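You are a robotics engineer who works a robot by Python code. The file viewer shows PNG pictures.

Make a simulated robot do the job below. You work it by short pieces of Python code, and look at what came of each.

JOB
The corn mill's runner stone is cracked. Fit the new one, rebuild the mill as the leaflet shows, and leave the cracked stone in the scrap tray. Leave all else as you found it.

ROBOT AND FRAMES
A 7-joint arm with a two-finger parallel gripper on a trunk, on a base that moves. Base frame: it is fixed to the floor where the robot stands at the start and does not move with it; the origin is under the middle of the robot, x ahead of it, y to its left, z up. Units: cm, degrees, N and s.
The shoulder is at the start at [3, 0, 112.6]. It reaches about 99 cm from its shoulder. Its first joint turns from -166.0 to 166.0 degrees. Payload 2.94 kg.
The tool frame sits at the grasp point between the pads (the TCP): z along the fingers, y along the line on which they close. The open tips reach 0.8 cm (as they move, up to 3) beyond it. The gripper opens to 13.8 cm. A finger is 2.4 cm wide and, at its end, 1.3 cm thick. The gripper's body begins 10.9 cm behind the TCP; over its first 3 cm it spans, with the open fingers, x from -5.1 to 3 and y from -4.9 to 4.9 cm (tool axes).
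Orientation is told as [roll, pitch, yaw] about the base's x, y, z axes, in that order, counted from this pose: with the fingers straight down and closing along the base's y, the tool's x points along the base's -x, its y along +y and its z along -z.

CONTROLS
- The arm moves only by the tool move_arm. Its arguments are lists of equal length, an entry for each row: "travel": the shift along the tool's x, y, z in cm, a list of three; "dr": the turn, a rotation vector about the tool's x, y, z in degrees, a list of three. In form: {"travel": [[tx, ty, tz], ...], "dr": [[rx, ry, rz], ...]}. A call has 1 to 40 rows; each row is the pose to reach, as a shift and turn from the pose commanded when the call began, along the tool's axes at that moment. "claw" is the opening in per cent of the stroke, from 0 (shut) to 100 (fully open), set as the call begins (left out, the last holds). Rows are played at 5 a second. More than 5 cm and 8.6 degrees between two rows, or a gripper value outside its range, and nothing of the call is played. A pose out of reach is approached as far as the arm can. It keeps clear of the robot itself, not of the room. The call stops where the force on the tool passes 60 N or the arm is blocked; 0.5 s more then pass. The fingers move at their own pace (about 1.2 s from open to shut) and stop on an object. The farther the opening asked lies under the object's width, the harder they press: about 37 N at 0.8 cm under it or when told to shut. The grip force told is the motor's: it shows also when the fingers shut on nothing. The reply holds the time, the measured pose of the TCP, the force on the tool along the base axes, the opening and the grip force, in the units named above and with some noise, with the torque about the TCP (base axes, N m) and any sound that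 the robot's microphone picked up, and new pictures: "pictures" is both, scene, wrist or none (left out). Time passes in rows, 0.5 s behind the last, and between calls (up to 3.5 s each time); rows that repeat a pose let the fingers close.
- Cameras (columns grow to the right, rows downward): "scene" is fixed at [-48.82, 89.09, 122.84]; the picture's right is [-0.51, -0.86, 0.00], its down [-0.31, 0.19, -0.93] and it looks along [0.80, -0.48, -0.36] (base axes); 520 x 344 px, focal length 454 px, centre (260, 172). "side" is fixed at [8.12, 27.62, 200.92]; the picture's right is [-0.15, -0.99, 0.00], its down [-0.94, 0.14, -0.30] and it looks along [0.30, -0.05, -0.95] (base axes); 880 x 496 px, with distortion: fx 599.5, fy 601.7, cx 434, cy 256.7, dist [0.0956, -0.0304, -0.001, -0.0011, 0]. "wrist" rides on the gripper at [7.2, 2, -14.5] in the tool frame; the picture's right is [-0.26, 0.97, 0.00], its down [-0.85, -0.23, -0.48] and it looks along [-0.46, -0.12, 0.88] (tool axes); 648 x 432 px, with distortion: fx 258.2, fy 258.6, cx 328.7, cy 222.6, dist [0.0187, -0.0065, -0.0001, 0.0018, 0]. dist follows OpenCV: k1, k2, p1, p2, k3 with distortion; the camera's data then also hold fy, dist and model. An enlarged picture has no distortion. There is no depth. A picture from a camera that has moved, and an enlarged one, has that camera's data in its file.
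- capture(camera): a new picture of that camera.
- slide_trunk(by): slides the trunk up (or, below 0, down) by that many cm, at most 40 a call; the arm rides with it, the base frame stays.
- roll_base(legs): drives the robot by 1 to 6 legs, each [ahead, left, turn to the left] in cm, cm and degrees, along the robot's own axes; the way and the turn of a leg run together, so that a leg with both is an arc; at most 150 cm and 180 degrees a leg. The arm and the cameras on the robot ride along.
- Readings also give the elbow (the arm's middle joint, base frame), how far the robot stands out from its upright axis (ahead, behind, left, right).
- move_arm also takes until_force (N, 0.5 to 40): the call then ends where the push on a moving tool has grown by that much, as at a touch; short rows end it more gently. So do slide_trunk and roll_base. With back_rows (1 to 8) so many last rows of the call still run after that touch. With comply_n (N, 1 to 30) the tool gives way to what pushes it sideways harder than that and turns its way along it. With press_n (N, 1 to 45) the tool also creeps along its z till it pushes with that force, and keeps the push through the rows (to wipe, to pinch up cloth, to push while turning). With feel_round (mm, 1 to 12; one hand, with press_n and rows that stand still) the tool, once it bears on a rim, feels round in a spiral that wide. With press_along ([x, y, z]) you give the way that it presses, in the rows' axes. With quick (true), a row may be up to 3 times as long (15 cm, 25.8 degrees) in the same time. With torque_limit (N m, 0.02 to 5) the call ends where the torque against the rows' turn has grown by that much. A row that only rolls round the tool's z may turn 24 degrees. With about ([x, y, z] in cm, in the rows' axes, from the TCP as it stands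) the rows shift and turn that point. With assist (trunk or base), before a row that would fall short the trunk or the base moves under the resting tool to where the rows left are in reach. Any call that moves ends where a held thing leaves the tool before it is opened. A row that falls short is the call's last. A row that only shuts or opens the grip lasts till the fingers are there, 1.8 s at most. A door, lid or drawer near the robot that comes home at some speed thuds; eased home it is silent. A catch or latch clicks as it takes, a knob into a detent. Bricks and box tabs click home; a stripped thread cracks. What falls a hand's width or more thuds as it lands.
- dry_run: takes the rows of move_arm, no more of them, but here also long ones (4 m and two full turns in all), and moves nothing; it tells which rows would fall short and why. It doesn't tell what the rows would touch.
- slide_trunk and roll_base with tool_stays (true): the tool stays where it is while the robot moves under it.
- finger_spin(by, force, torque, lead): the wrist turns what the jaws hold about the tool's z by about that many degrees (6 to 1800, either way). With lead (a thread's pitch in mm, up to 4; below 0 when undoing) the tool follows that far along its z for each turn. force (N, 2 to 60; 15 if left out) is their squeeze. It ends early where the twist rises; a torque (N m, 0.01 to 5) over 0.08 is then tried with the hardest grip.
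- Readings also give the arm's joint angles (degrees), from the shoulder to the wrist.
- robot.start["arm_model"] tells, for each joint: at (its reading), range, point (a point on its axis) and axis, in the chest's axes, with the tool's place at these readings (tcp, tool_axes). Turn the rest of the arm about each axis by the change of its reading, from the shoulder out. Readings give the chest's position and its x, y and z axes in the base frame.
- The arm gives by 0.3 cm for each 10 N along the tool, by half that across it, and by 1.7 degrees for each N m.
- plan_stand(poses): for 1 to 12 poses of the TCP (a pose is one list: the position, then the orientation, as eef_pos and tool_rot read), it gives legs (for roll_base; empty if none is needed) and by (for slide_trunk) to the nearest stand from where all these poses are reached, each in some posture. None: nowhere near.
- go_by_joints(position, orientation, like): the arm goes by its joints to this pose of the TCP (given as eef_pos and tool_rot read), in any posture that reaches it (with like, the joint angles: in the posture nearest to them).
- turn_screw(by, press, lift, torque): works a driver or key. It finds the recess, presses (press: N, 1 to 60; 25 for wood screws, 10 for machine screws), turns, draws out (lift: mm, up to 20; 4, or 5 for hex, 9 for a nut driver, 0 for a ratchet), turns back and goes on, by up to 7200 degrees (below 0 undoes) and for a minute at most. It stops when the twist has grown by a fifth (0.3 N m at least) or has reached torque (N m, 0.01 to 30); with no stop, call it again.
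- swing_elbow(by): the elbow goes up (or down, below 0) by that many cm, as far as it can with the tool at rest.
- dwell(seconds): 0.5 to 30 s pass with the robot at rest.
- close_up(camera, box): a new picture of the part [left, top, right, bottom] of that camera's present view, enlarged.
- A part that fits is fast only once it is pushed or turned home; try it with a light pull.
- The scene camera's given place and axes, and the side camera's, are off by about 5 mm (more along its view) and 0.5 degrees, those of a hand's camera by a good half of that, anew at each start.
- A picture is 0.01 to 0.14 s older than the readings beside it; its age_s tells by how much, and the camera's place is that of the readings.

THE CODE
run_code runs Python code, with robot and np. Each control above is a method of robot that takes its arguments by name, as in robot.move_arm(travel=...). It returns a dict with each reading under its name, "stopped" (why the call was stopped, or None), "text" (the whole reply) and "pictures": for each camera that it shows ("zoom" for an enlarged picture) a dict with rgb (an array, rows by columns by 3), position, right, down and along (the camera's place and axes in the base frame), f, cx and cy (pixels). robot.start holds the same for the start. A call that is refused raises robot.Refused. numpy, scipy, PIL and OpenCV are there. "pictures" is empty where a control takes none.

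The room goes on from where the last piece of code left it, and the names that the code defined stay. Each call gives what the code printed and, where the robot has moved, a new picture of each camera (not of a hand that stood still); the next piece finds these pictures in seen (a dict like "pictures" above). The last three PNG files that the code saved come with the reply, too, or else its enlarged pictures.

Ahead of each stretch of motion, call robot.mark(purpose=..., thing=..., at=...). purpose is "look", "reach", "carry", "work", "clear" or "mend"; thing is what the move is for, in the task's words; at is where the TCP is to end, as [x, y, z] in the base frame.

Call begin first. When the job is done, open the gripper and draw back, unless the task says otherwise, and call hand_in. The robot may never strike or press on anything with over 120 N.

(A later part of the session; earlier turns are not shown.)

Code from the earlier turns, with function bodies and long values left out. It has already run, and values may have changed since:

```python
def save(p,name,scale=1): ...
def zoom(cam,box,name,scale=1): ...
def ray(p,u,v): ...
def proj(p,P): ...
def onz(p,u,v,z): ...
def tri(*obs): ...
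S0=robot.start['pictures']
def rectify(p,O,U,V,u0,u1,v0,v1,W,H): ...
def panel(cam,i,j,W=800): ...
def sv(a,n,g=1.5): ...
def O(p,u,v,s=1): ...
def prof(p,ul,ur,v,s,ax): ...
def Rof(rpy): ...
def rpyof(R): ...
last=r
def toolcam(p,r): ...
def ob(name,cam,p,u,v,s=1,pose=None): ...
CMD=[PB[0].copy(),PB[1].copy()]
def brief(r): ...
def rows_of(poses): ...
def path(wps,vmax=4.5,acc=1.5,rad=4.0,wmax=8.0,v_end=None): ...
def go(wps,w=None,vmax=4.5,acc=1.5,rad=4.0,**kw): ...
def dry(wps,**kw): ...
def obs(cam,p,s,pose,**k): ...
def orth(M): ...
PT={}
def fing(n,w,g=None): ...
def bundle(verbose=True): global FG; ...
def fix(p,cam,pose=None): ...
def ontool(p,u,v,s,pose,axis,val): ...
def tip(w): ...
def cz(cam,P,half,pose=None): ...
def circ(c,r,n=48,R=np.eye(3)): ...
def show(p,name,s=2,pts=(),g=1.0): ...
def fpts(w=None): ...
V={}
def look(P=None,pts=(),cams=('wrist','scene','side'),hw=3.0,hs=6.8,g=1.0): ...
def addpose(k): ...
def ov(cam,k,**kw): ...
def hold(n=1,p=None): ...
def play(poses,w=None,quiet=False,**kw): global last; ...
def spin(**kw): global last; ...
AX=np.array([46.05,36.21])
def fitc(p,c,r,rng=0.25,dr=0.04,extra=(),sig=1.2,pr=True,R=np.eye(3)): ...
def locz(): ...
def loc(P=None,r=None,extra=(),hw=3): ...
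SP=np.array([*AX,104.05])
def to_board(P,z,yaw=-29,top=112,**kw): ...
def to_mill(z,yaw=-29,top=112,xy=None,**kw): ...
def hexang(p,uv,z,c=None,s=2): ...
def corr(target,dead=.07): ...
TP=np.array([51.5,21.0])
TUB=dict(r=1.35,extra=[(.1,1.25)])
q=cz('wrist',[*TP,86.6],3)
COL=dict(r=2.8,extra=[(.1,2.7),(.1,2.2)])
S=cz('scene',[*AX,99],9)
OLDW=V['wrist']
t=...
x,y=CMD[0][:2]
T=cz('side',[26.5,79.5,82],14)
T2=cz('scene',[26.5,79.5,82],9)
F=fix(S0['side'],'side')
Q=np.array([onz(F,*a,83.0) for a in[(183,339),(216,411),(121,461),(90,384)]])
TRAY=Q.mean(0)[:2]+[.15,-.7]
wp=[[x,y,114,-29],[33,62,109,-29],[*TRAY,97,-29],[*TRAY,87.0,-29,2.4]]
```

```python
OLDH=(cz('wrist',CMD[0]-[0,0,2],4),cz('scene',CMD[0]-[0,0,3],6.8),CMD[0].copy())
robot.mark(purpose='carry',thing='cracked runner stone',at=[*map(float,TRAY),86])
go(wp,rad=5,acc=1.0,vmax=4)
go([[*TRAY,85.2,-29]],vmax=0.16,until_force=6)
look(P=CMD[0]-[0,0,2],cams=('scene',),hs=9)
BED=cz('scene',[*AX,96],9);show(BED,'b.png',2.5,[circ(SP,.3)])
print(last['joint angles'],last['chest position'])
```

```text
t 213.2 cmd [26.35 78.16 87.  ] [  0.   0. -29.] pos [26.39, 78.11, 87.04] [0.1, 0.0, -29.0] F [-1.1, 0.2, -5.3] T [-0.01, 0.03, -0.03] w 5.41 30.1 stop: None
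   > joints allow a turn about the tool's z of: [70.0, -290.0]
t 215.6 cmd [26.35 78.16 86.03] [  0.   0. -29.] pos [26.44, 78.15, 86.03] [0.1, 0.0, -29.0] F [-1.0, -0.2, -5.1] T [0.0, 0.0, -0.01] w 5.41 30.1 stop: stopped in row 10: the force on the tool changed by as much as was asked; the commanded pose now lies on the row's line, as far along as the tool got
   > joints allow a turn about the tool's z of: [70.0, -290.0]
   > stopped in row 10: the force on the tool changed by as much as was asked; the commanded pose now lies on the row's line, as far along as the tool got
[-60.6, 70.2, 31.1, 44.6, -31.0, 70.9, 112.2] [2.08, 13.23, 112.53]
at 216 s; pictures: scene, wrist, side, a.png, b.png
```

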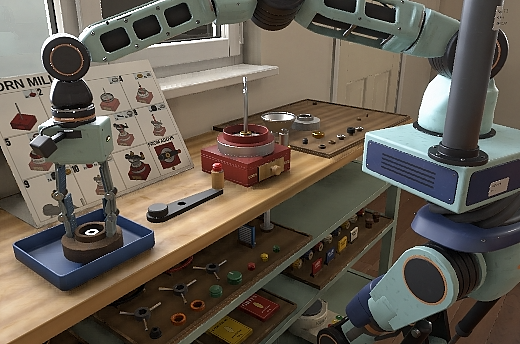

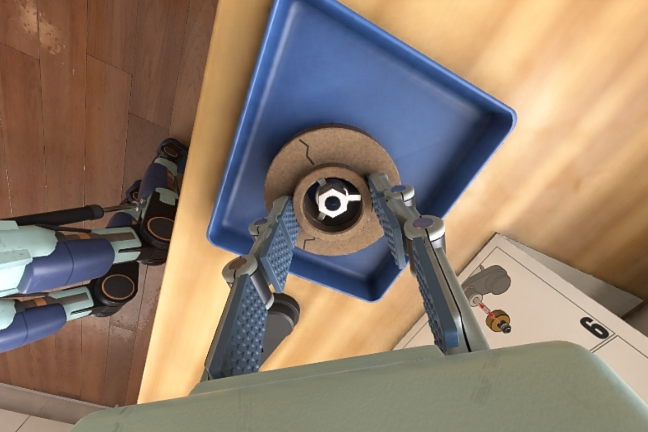

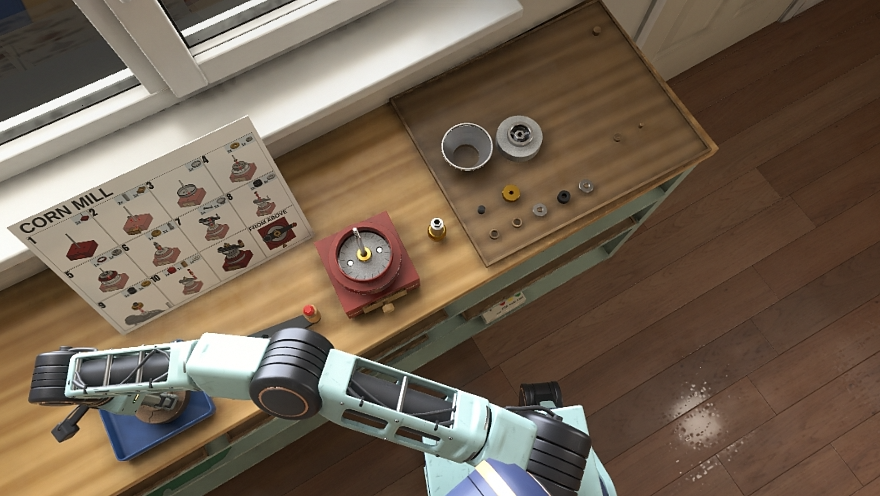

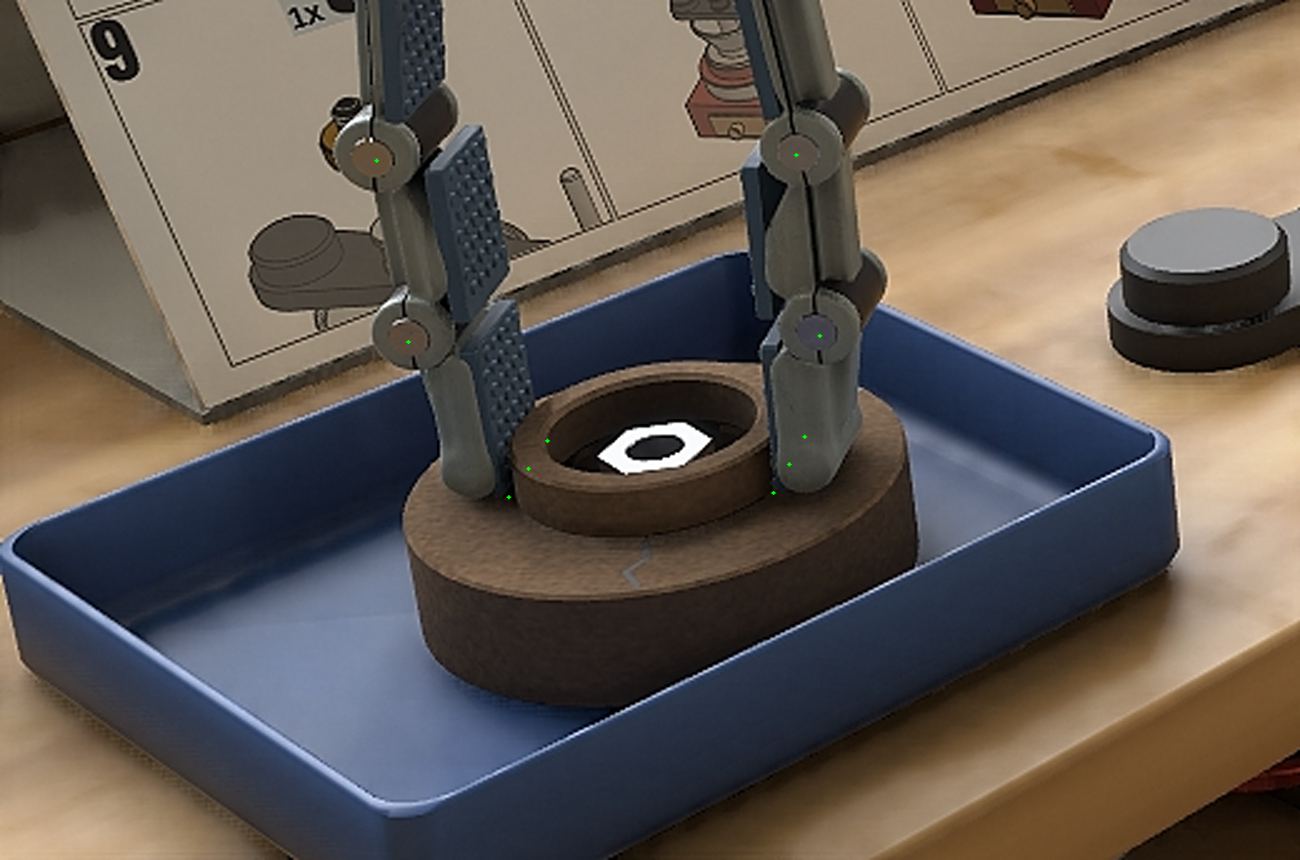

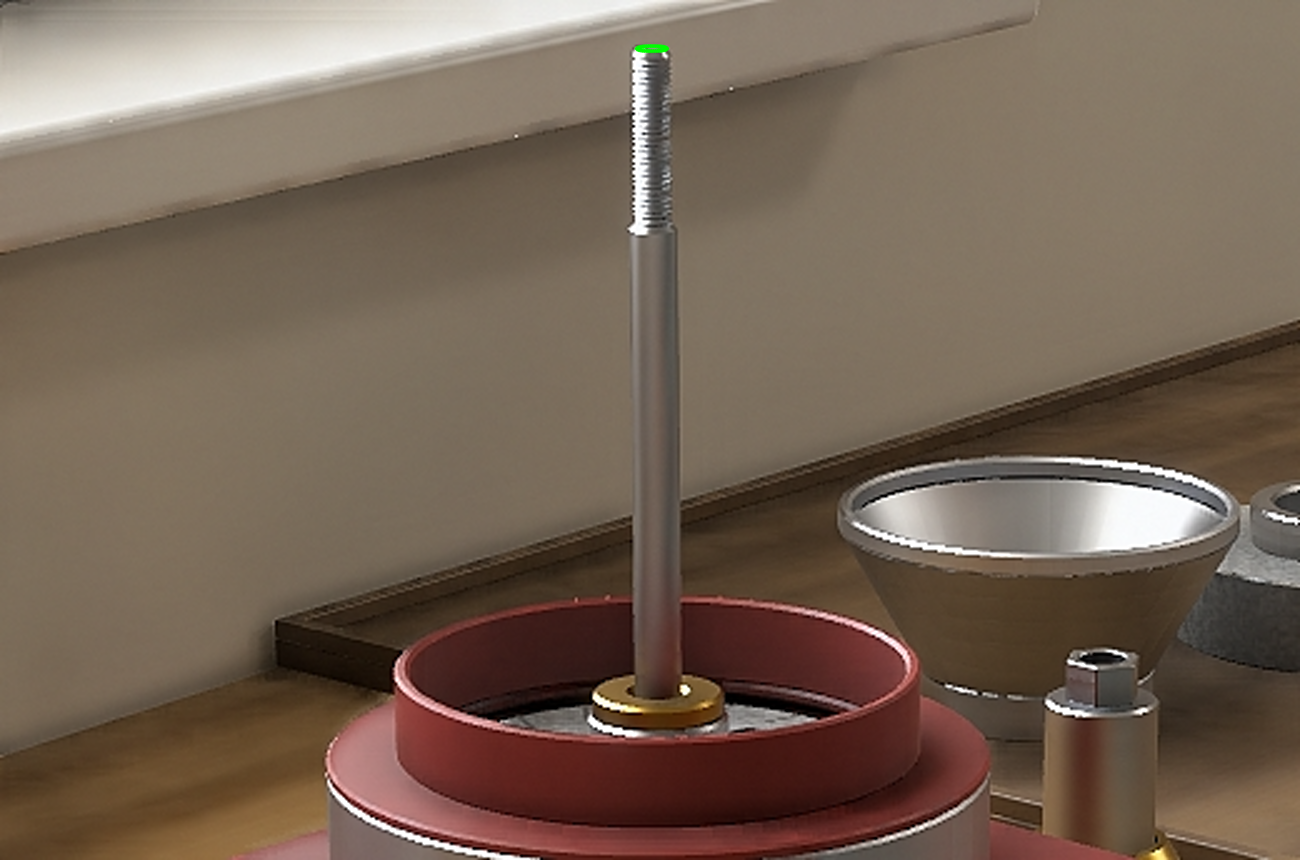

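```python
B2=cz('side',[*AX,92],7.4);show(B2,'c.png',1.5,[circ(SP,.3)])
robot.mark(purpose='clear',thing='cracked runner stone',at=[*map(float,CMD[0])])
play(hold(1),w=7.0)
ST=PT['stone'][:2].copy()
robot.mark(purpose='reach',thing='new runner stone',at=[*map(float,ST),86.5])
wp=[[*TRAY,96,-29],[37,55,112,-28.5],[54,24,112,-27.5],[*ST,99,-26.8],[*ST,86.7,-26.8,2.4]]
dry(wp,rad=7,vmax=4.8)
go(wp,rad=7,vmax=4.8)
loc()
look(P=[*ST,85],cams=('wrist','scene'),hw=4,pts=[circ([*ST,84.52],2.8)])
STC=fitc(V['wrist'],[*ST,84.52],**COL)
```

```text
t 216.2 cmd [26.35 78.16 86.03] [  0.   0. -29.] pos [26.45, 78.18, 86.05] [0.1, 0.0, -29.0] F [0.3, -0.9, 1.0] T [-0.01, -0.03, -0.02] w 6.99 0.1 stop: None
   > mean force: [0.24, -0.3, -0.96]
   > joints allow a turn about the tool's z of: [70.0, -290.0]
36 every row is in reach
t 223.8 cmd [69.97 -0.05 86.7 ] [  0.    0.  -26.8] pos [69.94, -0.1, 86.85] [-0.2, -0.1, -26.9] F [0.6, 0.1, 1.0] T [0.02, 0.0, 0.0] w 6.99 0.0 stop: None
   > joints allow a turn about the tool's z of: [170.0, -210.0]
joints dy,dz [-0.07 -0.03  0.04 -0.15] [ 0.08  0.1   0.04 -0.01]
hand at [69.94 -0.1  86.75] shift [-0.02 -0.05  0.05]
fit [69.94  0.01 84.52] d [-0.03  0.06] r 2.809 score 8.74
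at 224 s; pictures: scene, wrist, side, c.png, a.png, b.png
```

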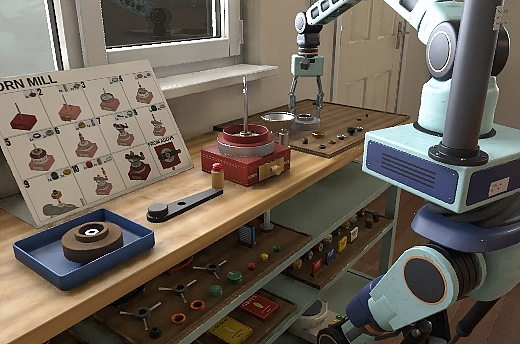

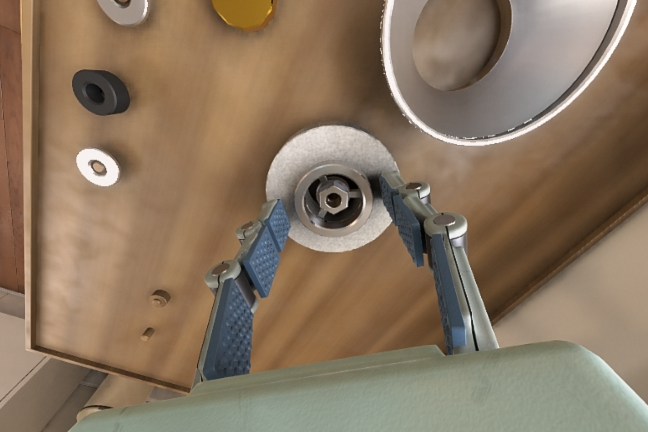

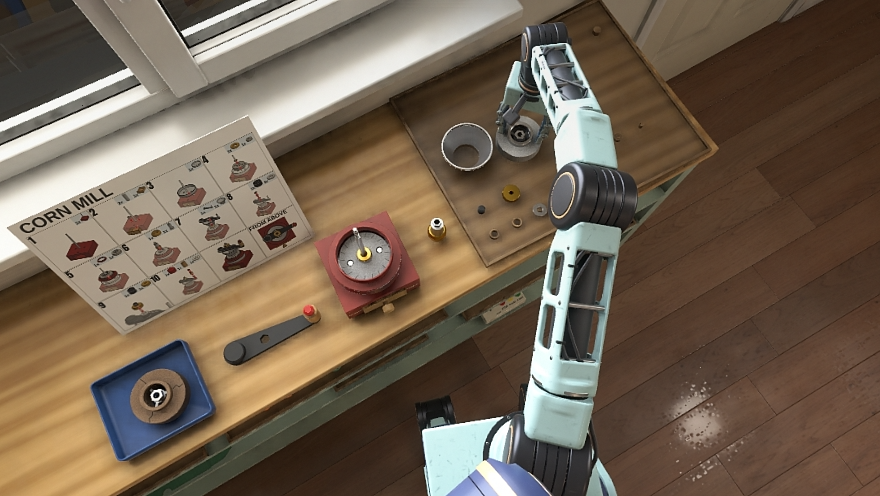

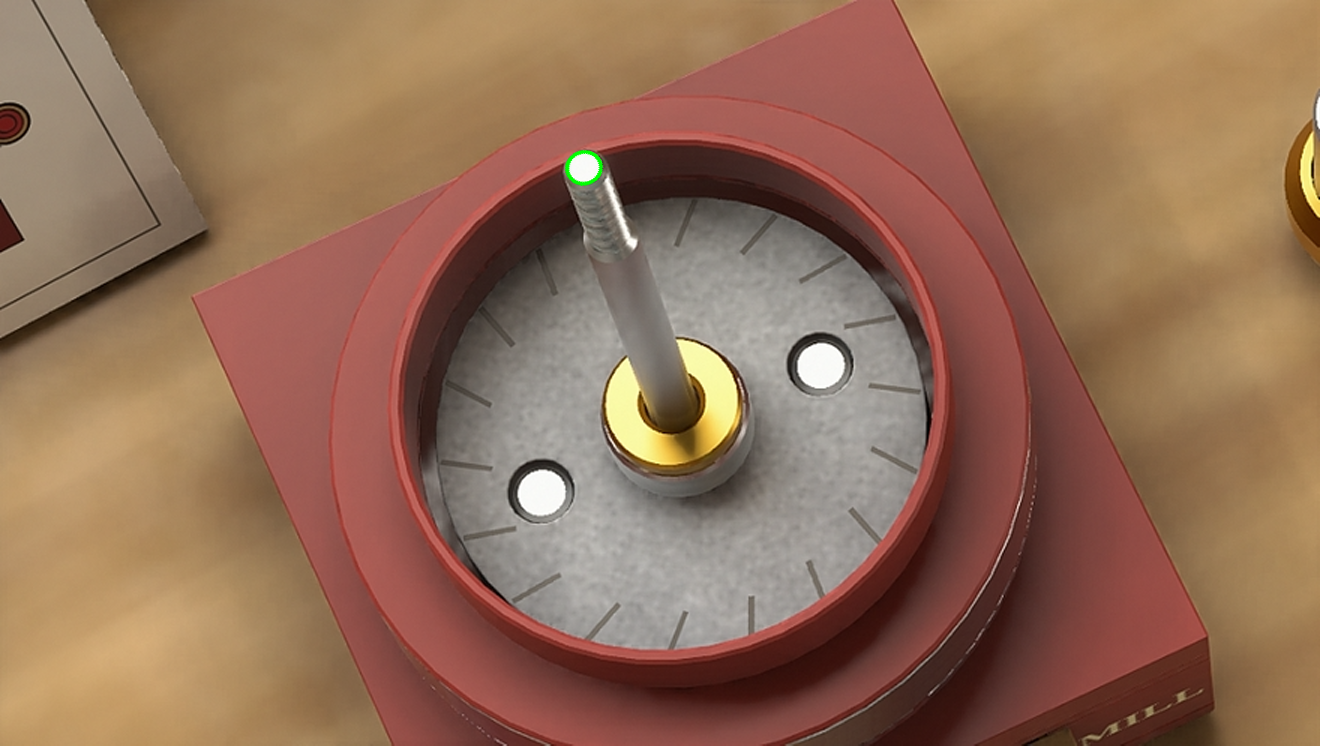

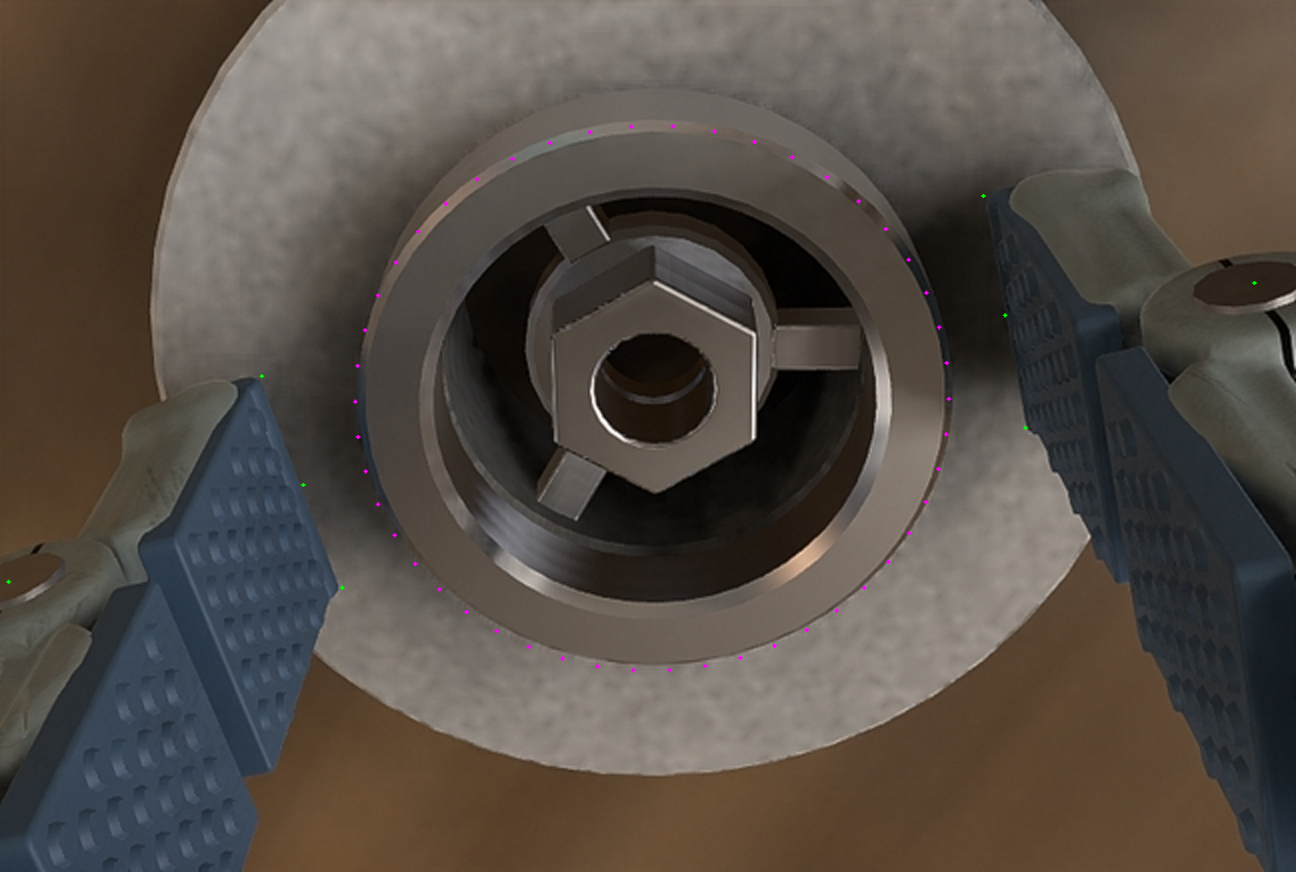

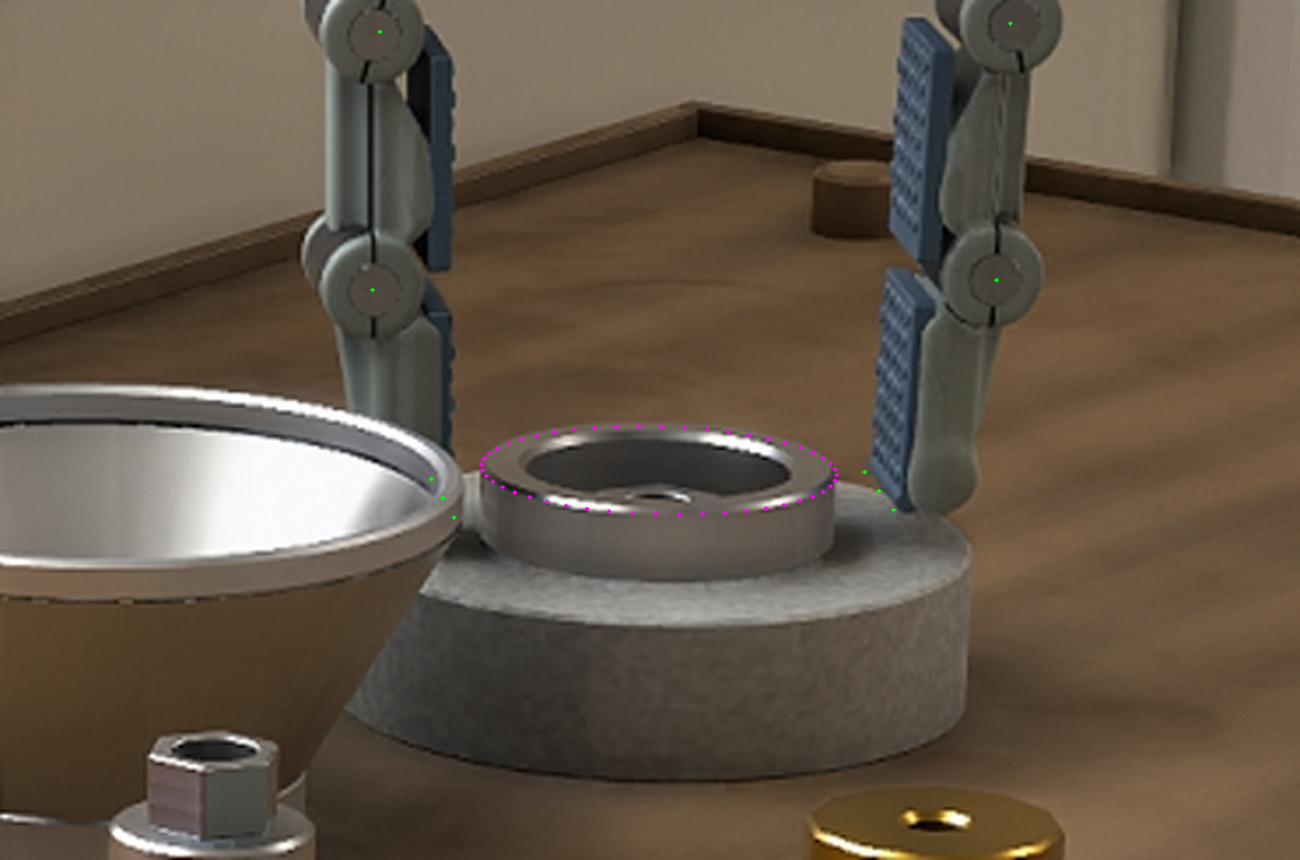

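```python
hexang(V['wrist'],[(655,280),(756,333),(756,440),(655,493),(554,442),(553,335)],84.15)
t=corr(STC)
play(hold(4,[*t,86.52]),w=4.4)
q=cz('wrist',[*ST,84.5],4);C=fitc(q,[*CMD[0][:2],84.52],**COL);print('in hand',CMD[1].T@(C-CMD[0]))
robot.mark(purpose='carry',thing='new runner stone',at=[*map(float,AX),94.5])
wp=[[*t,100,-26.8],[55,23,114,-28.3],[*AX,114.5,-29],[*AX,110.2,-29,1.5]]
go(wp,rad=5,vmax=4,acc=1.0)
loc()
look(P=CMD[0]-[0,0,3],hw=4.5,pts=[circ(SP,.3),circ(CMD[0]-[0,0,2.0],2.8)])
C=fitc(V['wrist'],CMD[0]-[0,0,2.0],**COL);print('in hand',CMD[1].T@(C-CMD[0]))
C2=fitc(V['side'],CMD[0]-[0,0,2.0],**COL);print('side',C2-SP)
```

```text
hex centre [69.89  0.06] r [1.1  1.11 1.13 1.12 1.13 1.11] corner azimuth mod 60: 19.0
t 224.8 cmd [69.94 -0.06 86.52] [  0.    0.  -26.8] pos [69.99, 0.01, 86.76] [-0.1, -0.2, -26.9] F [-0.4, -0.2, 1.7] T [0.15, -0.19, 0.1] w 5.44 37.2 stop: None
   > mean force: [0.59, 0.93, 1.27]
   > joints allow a turn about the tool's z of: [170.0, -210.0]
fit [69.85 -0.   84.52] d [-0.09  0.06] r 2.789 score 8.11
in hand [0.11 0.01 2.  ]
t 229.9 cmd [ 46.05  36.21 110.2 ] [  0.   0. -29.] pos [46.01, 36.06, 110.16] [0.3, 0.1, -29.0] F [0.0, -0.9, -5.3] T [0.0, 0.01, -0.01] w 5.4 36.5 stop: None
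   > joints allow a turn about the tool's z of: [110.0, -280.0]
joints dy,dz [-0.08 -0.02  0.   -0.13] [ 0.06  0.02  0.02 -0.01]
hand at [ 46.02  36.16 110.22] shift [-0.03 -0.05  0.02]
fit [ 45.93  36.23 108.22] d [-0.09  0.07] r 2.789 score 12.43
in hand [0.11 0.01 2.  ]
fit [ 45.99  36.2  108.22] d [-0.03  0.04] r 2.760 score 7.70
side [-0.06 -0.01  4.17]
at 230 s; pictures: scene, wrist, side, a.png, b.png, c.png
```

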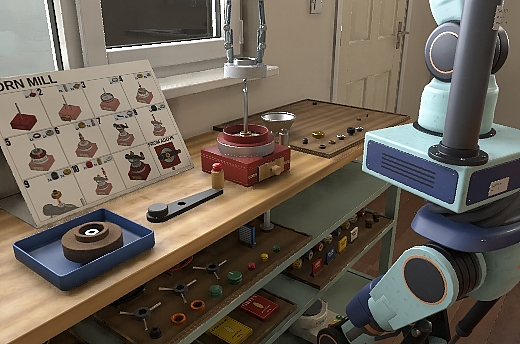

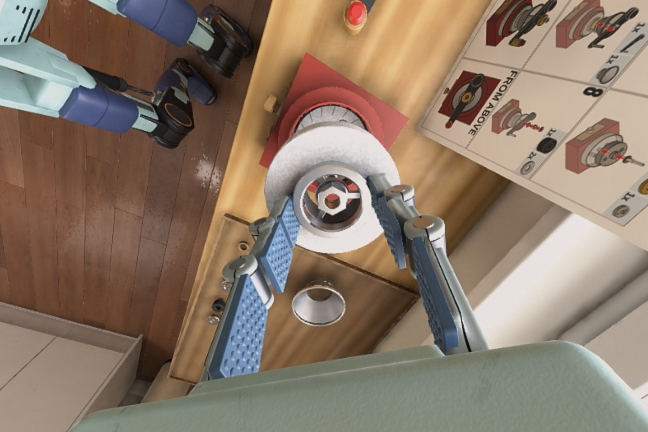

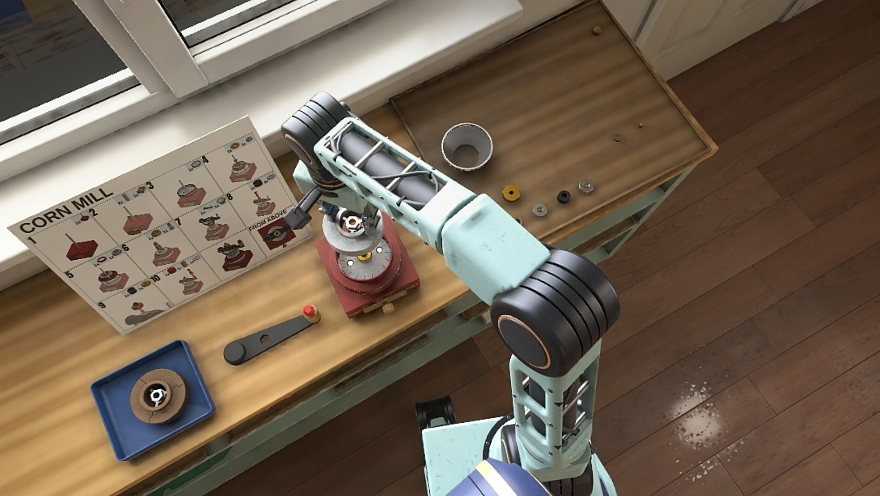

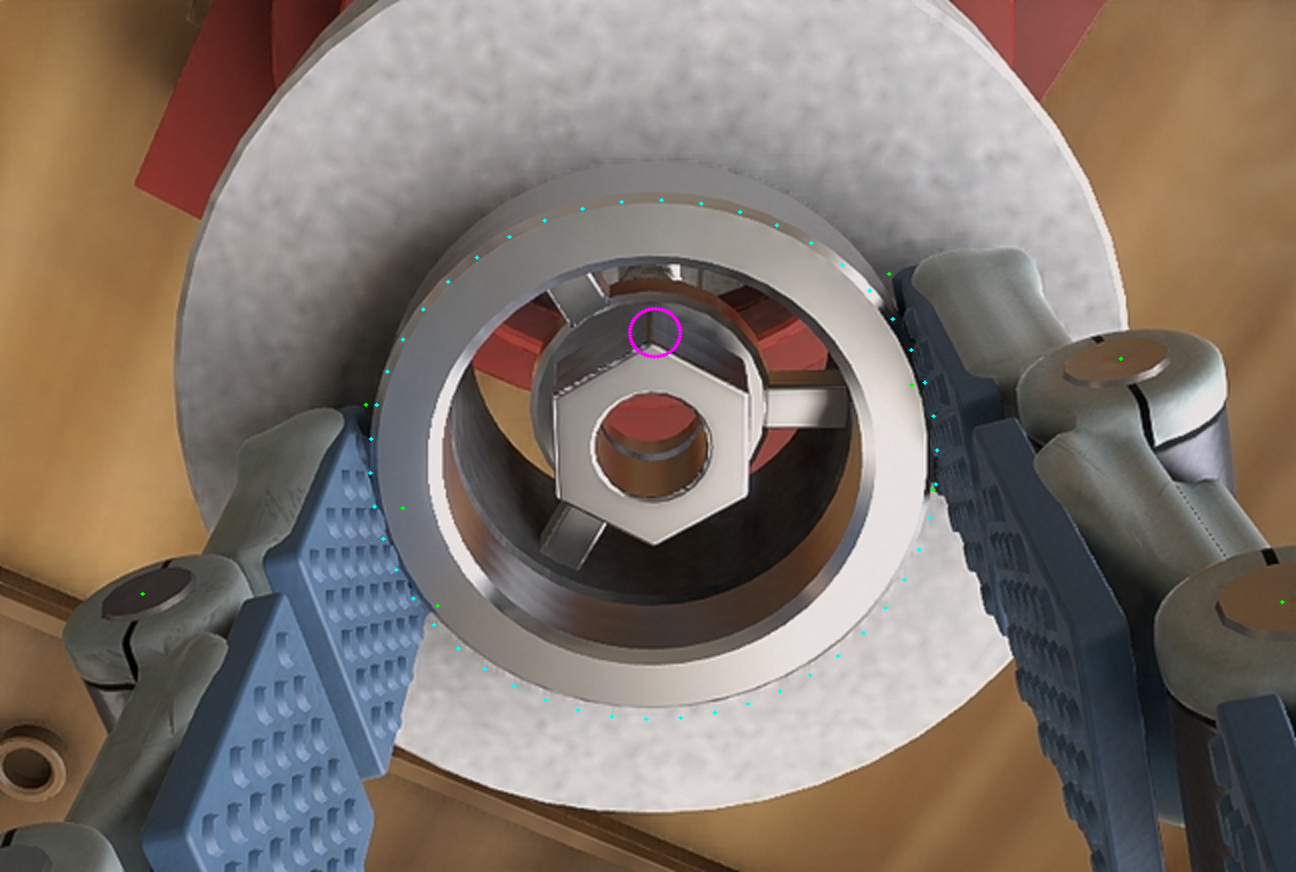

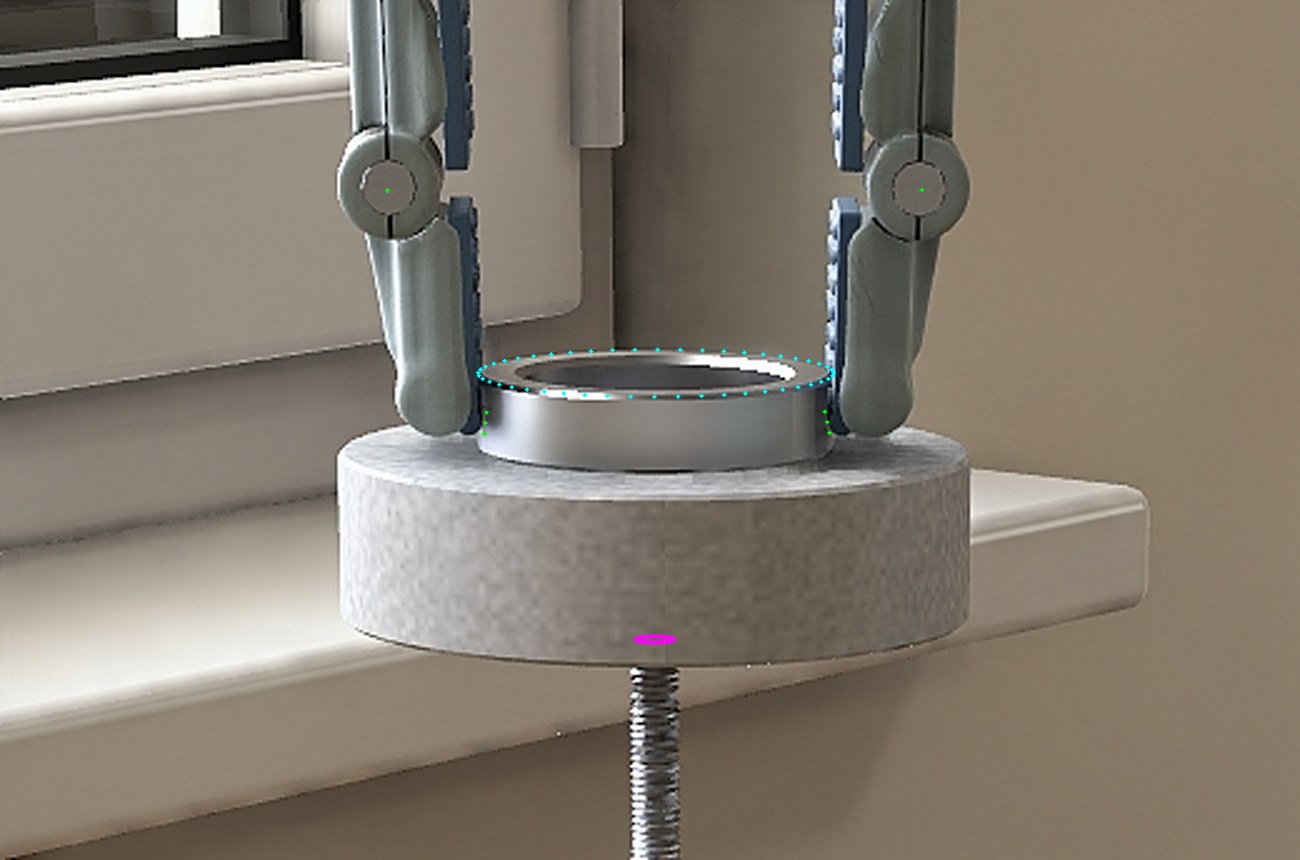

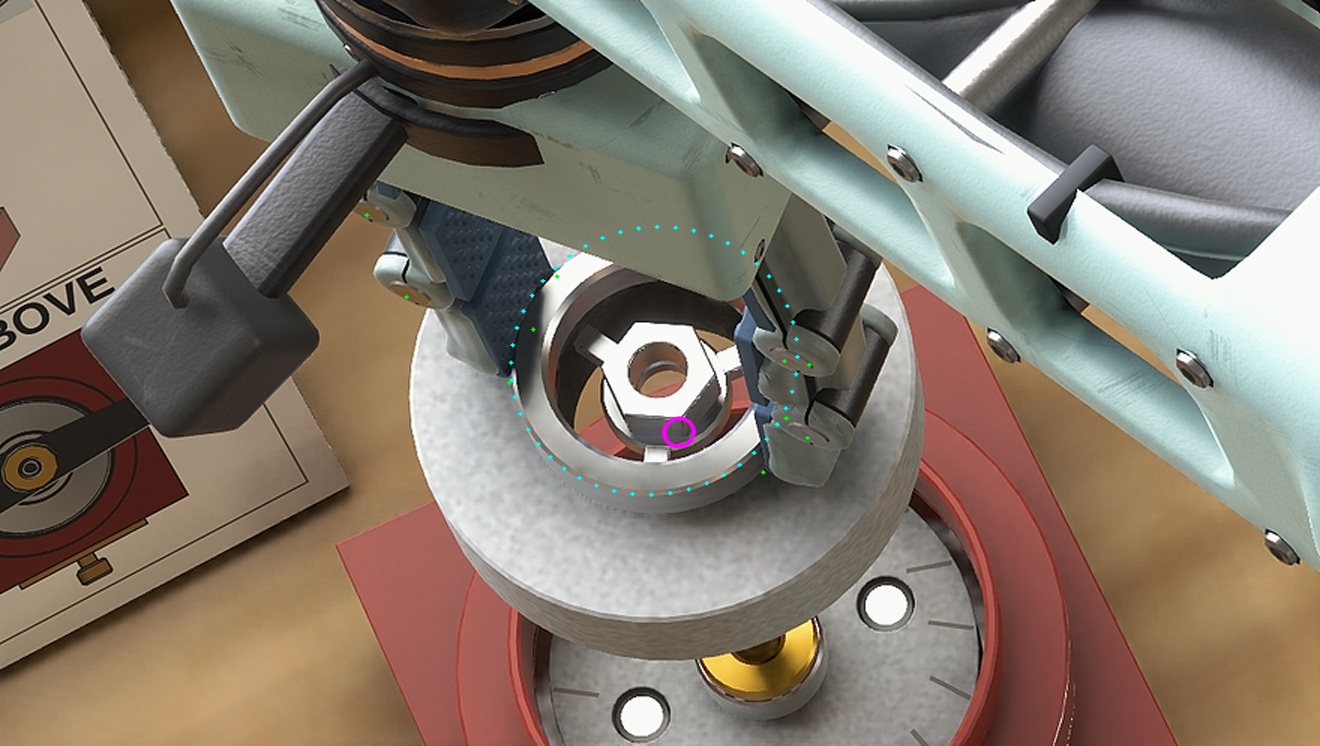

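```python
x,y=CMD[0][:2]+[.03,0]
r=go([[x,y,109,-29],[x,y,104.8,-29]],vmax=.45,acc=.25,until_force=5,rad=.01)
loc(SP,.3)
look(P=CMD[0]-[0,0,2],hw=3,cams=('wrist','scene'),pts=[circ(SP,.3)])
C=fitc(V['wrist'],CMD[0]-[0,0,2.45],.575,dr=.06);print('bore',C-SP)
C=fitc(V['wrist'],CMD[0]-[0,0,2.06],**COL);print('collar',C-SP)
```

```text
t 233.0 cmd [ 46.05  36.16 104.8 ] [  0.   0. -29.] pos [46.01, 36.3, 104.77] [0.3, 0.1, -29.0] F [-0.1, 0.6, -5.1] T [0.01, 0.01, -0.01] w 5.4 36.6 stop: None
   > joints allow a turn about the tool's z of: [110.0, -280.0]
joints dy,dz [ 0.03  0.08  0.11 -0.03] [-0.09 -0.12 -0.12 -0.14]
fit [ 46.05  36.19 104.05] d [ 0.   -0.02] r 0.300 score 6.65
hand at [ 46.08  36.22 104.68] shift [ 0.02  0.06 -0.12]
fit [ 45.98  36.33 102.23] d [-0.09  0.1 ] r 0.595 score 5.04
bore [-0.07  0.12 -1.82]
fit [ 46.    36.27 102.62] d [-0.07  0.05] r 2.798 score 14.10
collar [-0.05  0.06 -1.43]
at 233 s; pictures: scene, wrist, side, a.png, b.png
```

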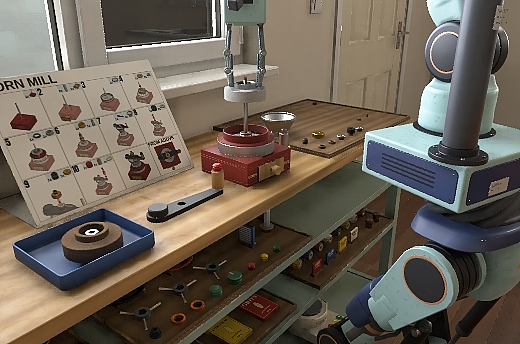

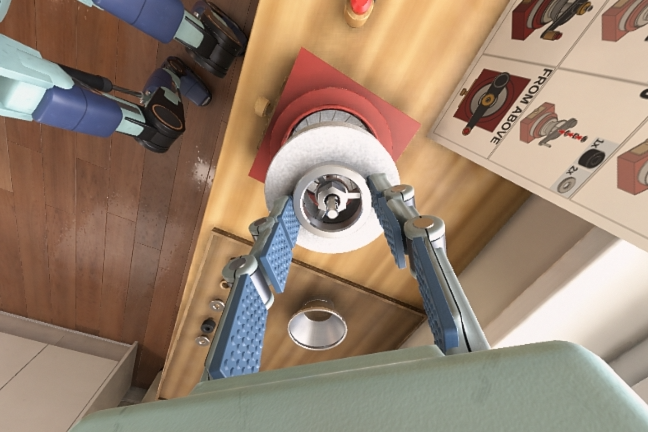

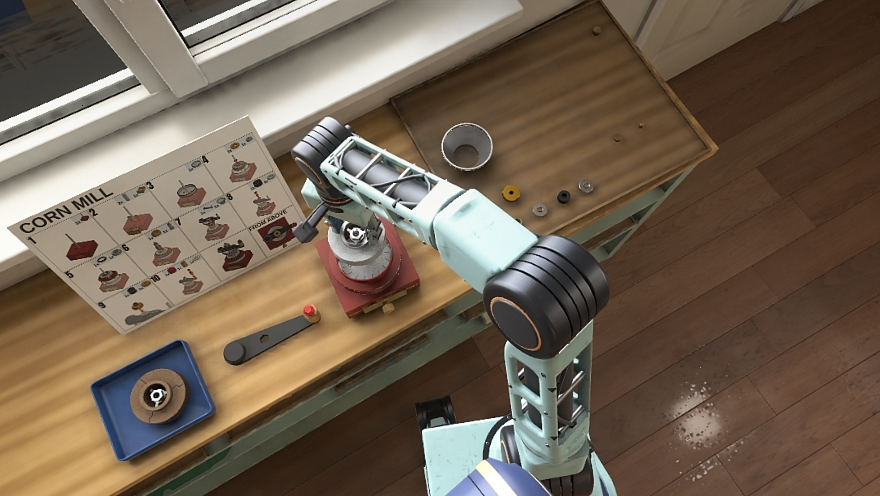

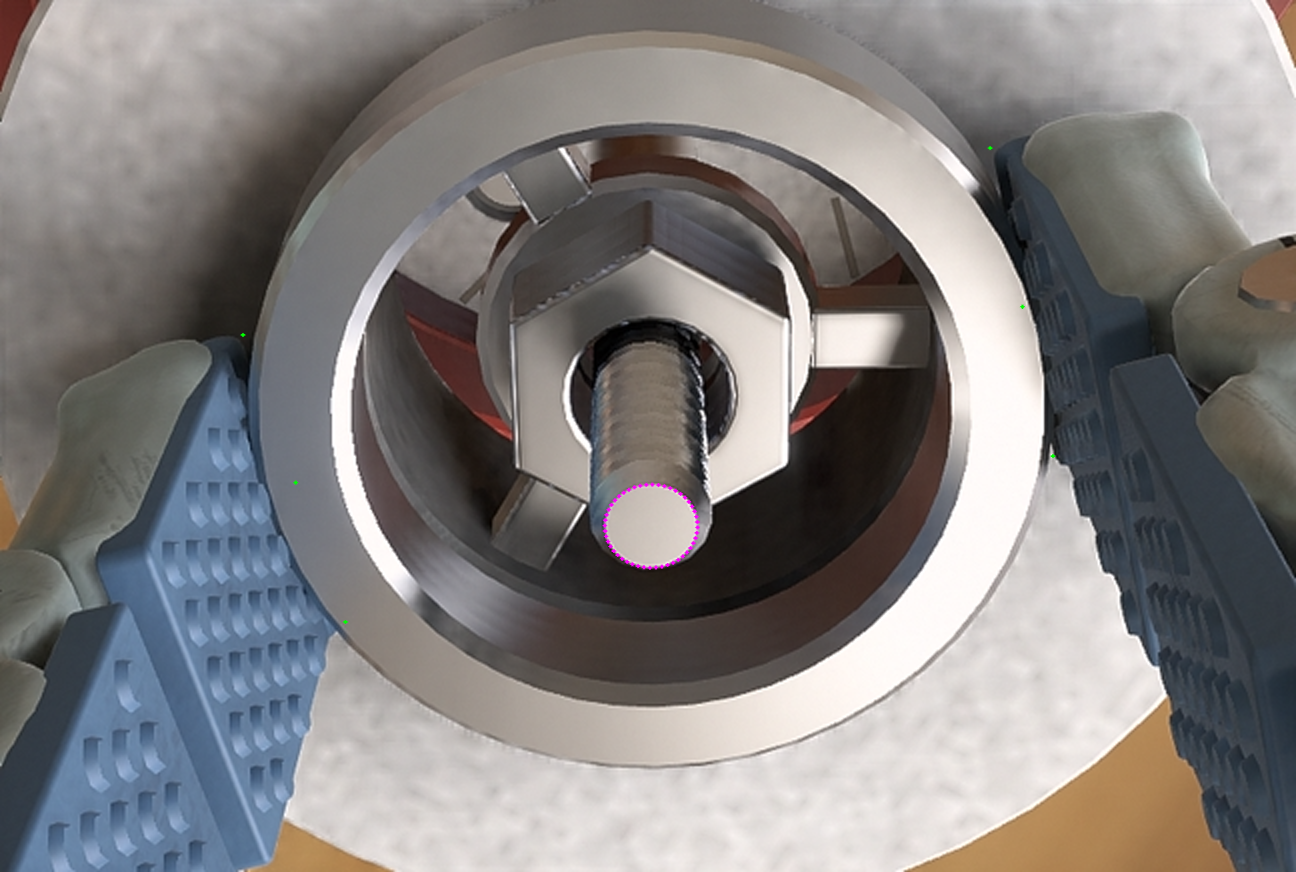

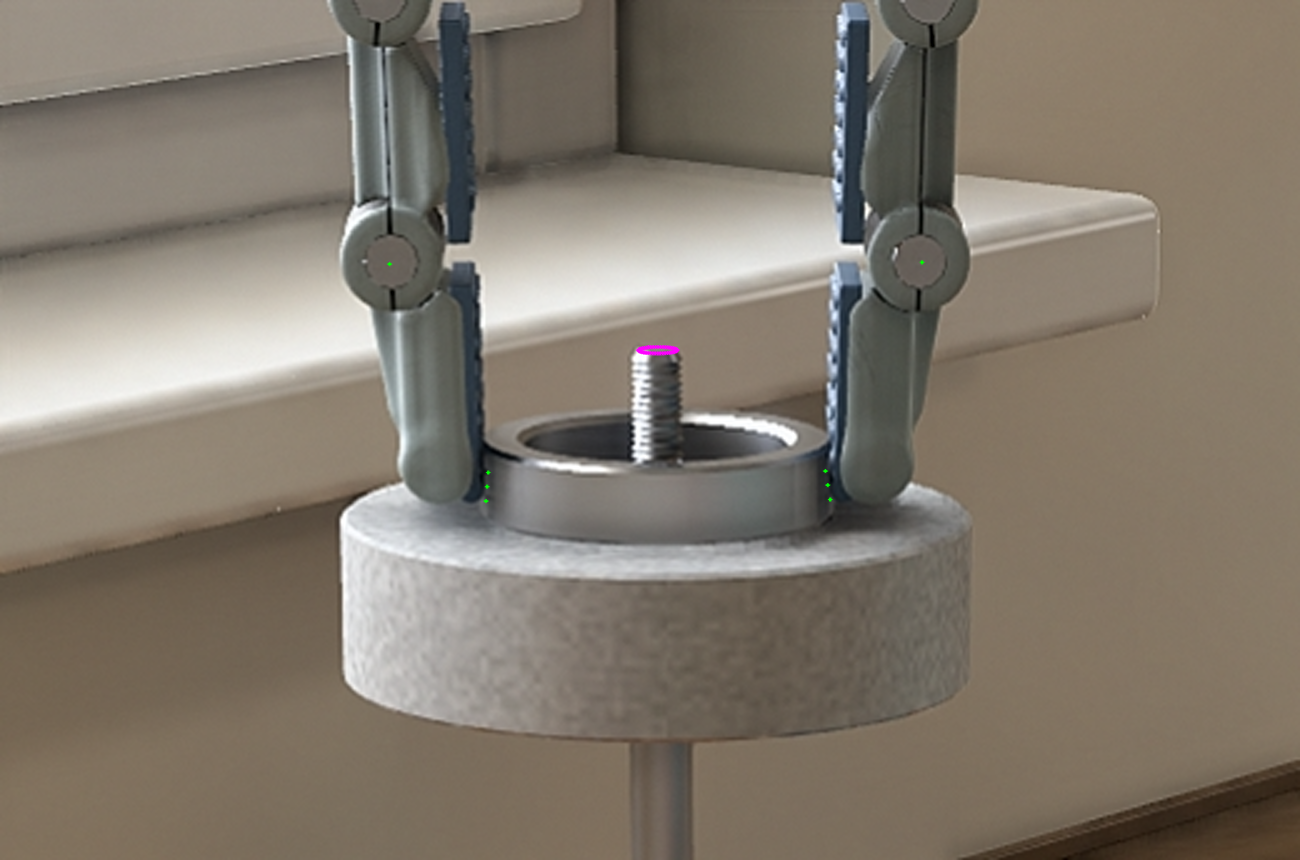

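```python
x,y=CMD[0][:2]+[.025,-.03]
r=go([[x,y,104.0,-29],[x,y,95.2,-29],[x,y,94.25,-29,.16]],vmax=.48,acc=.25,until_force=9,rad=.01)
print(locz())
look(P=[*AX,93],hw=4,cams=('wrist','scene'),pts=[circ([*AX,92.5],2.8),circ([*AX,91.31],5.0)])
```

```text
t 238.8 cmd [46.1  36.19 94.25] [  0.   0. -29.] pos [46.15, 36.17, 94.69] [0.2, 0.0, -29.0] F [-2.2, -1.0, 2.3] T [-0.09, 0.05, -0.02] w 5.4 36.5 stop: None
   > joints allow a turn about the tool's z of: [160.0, -280.0]
joints dy,dz [-0.04  0.02  0.04 -0.09] [0.45 0.41 0.41 0.38]
[-0.01 -0.01  0.41]
at 239 s; pictures: scene, wrist, side, a.png, b.png
```

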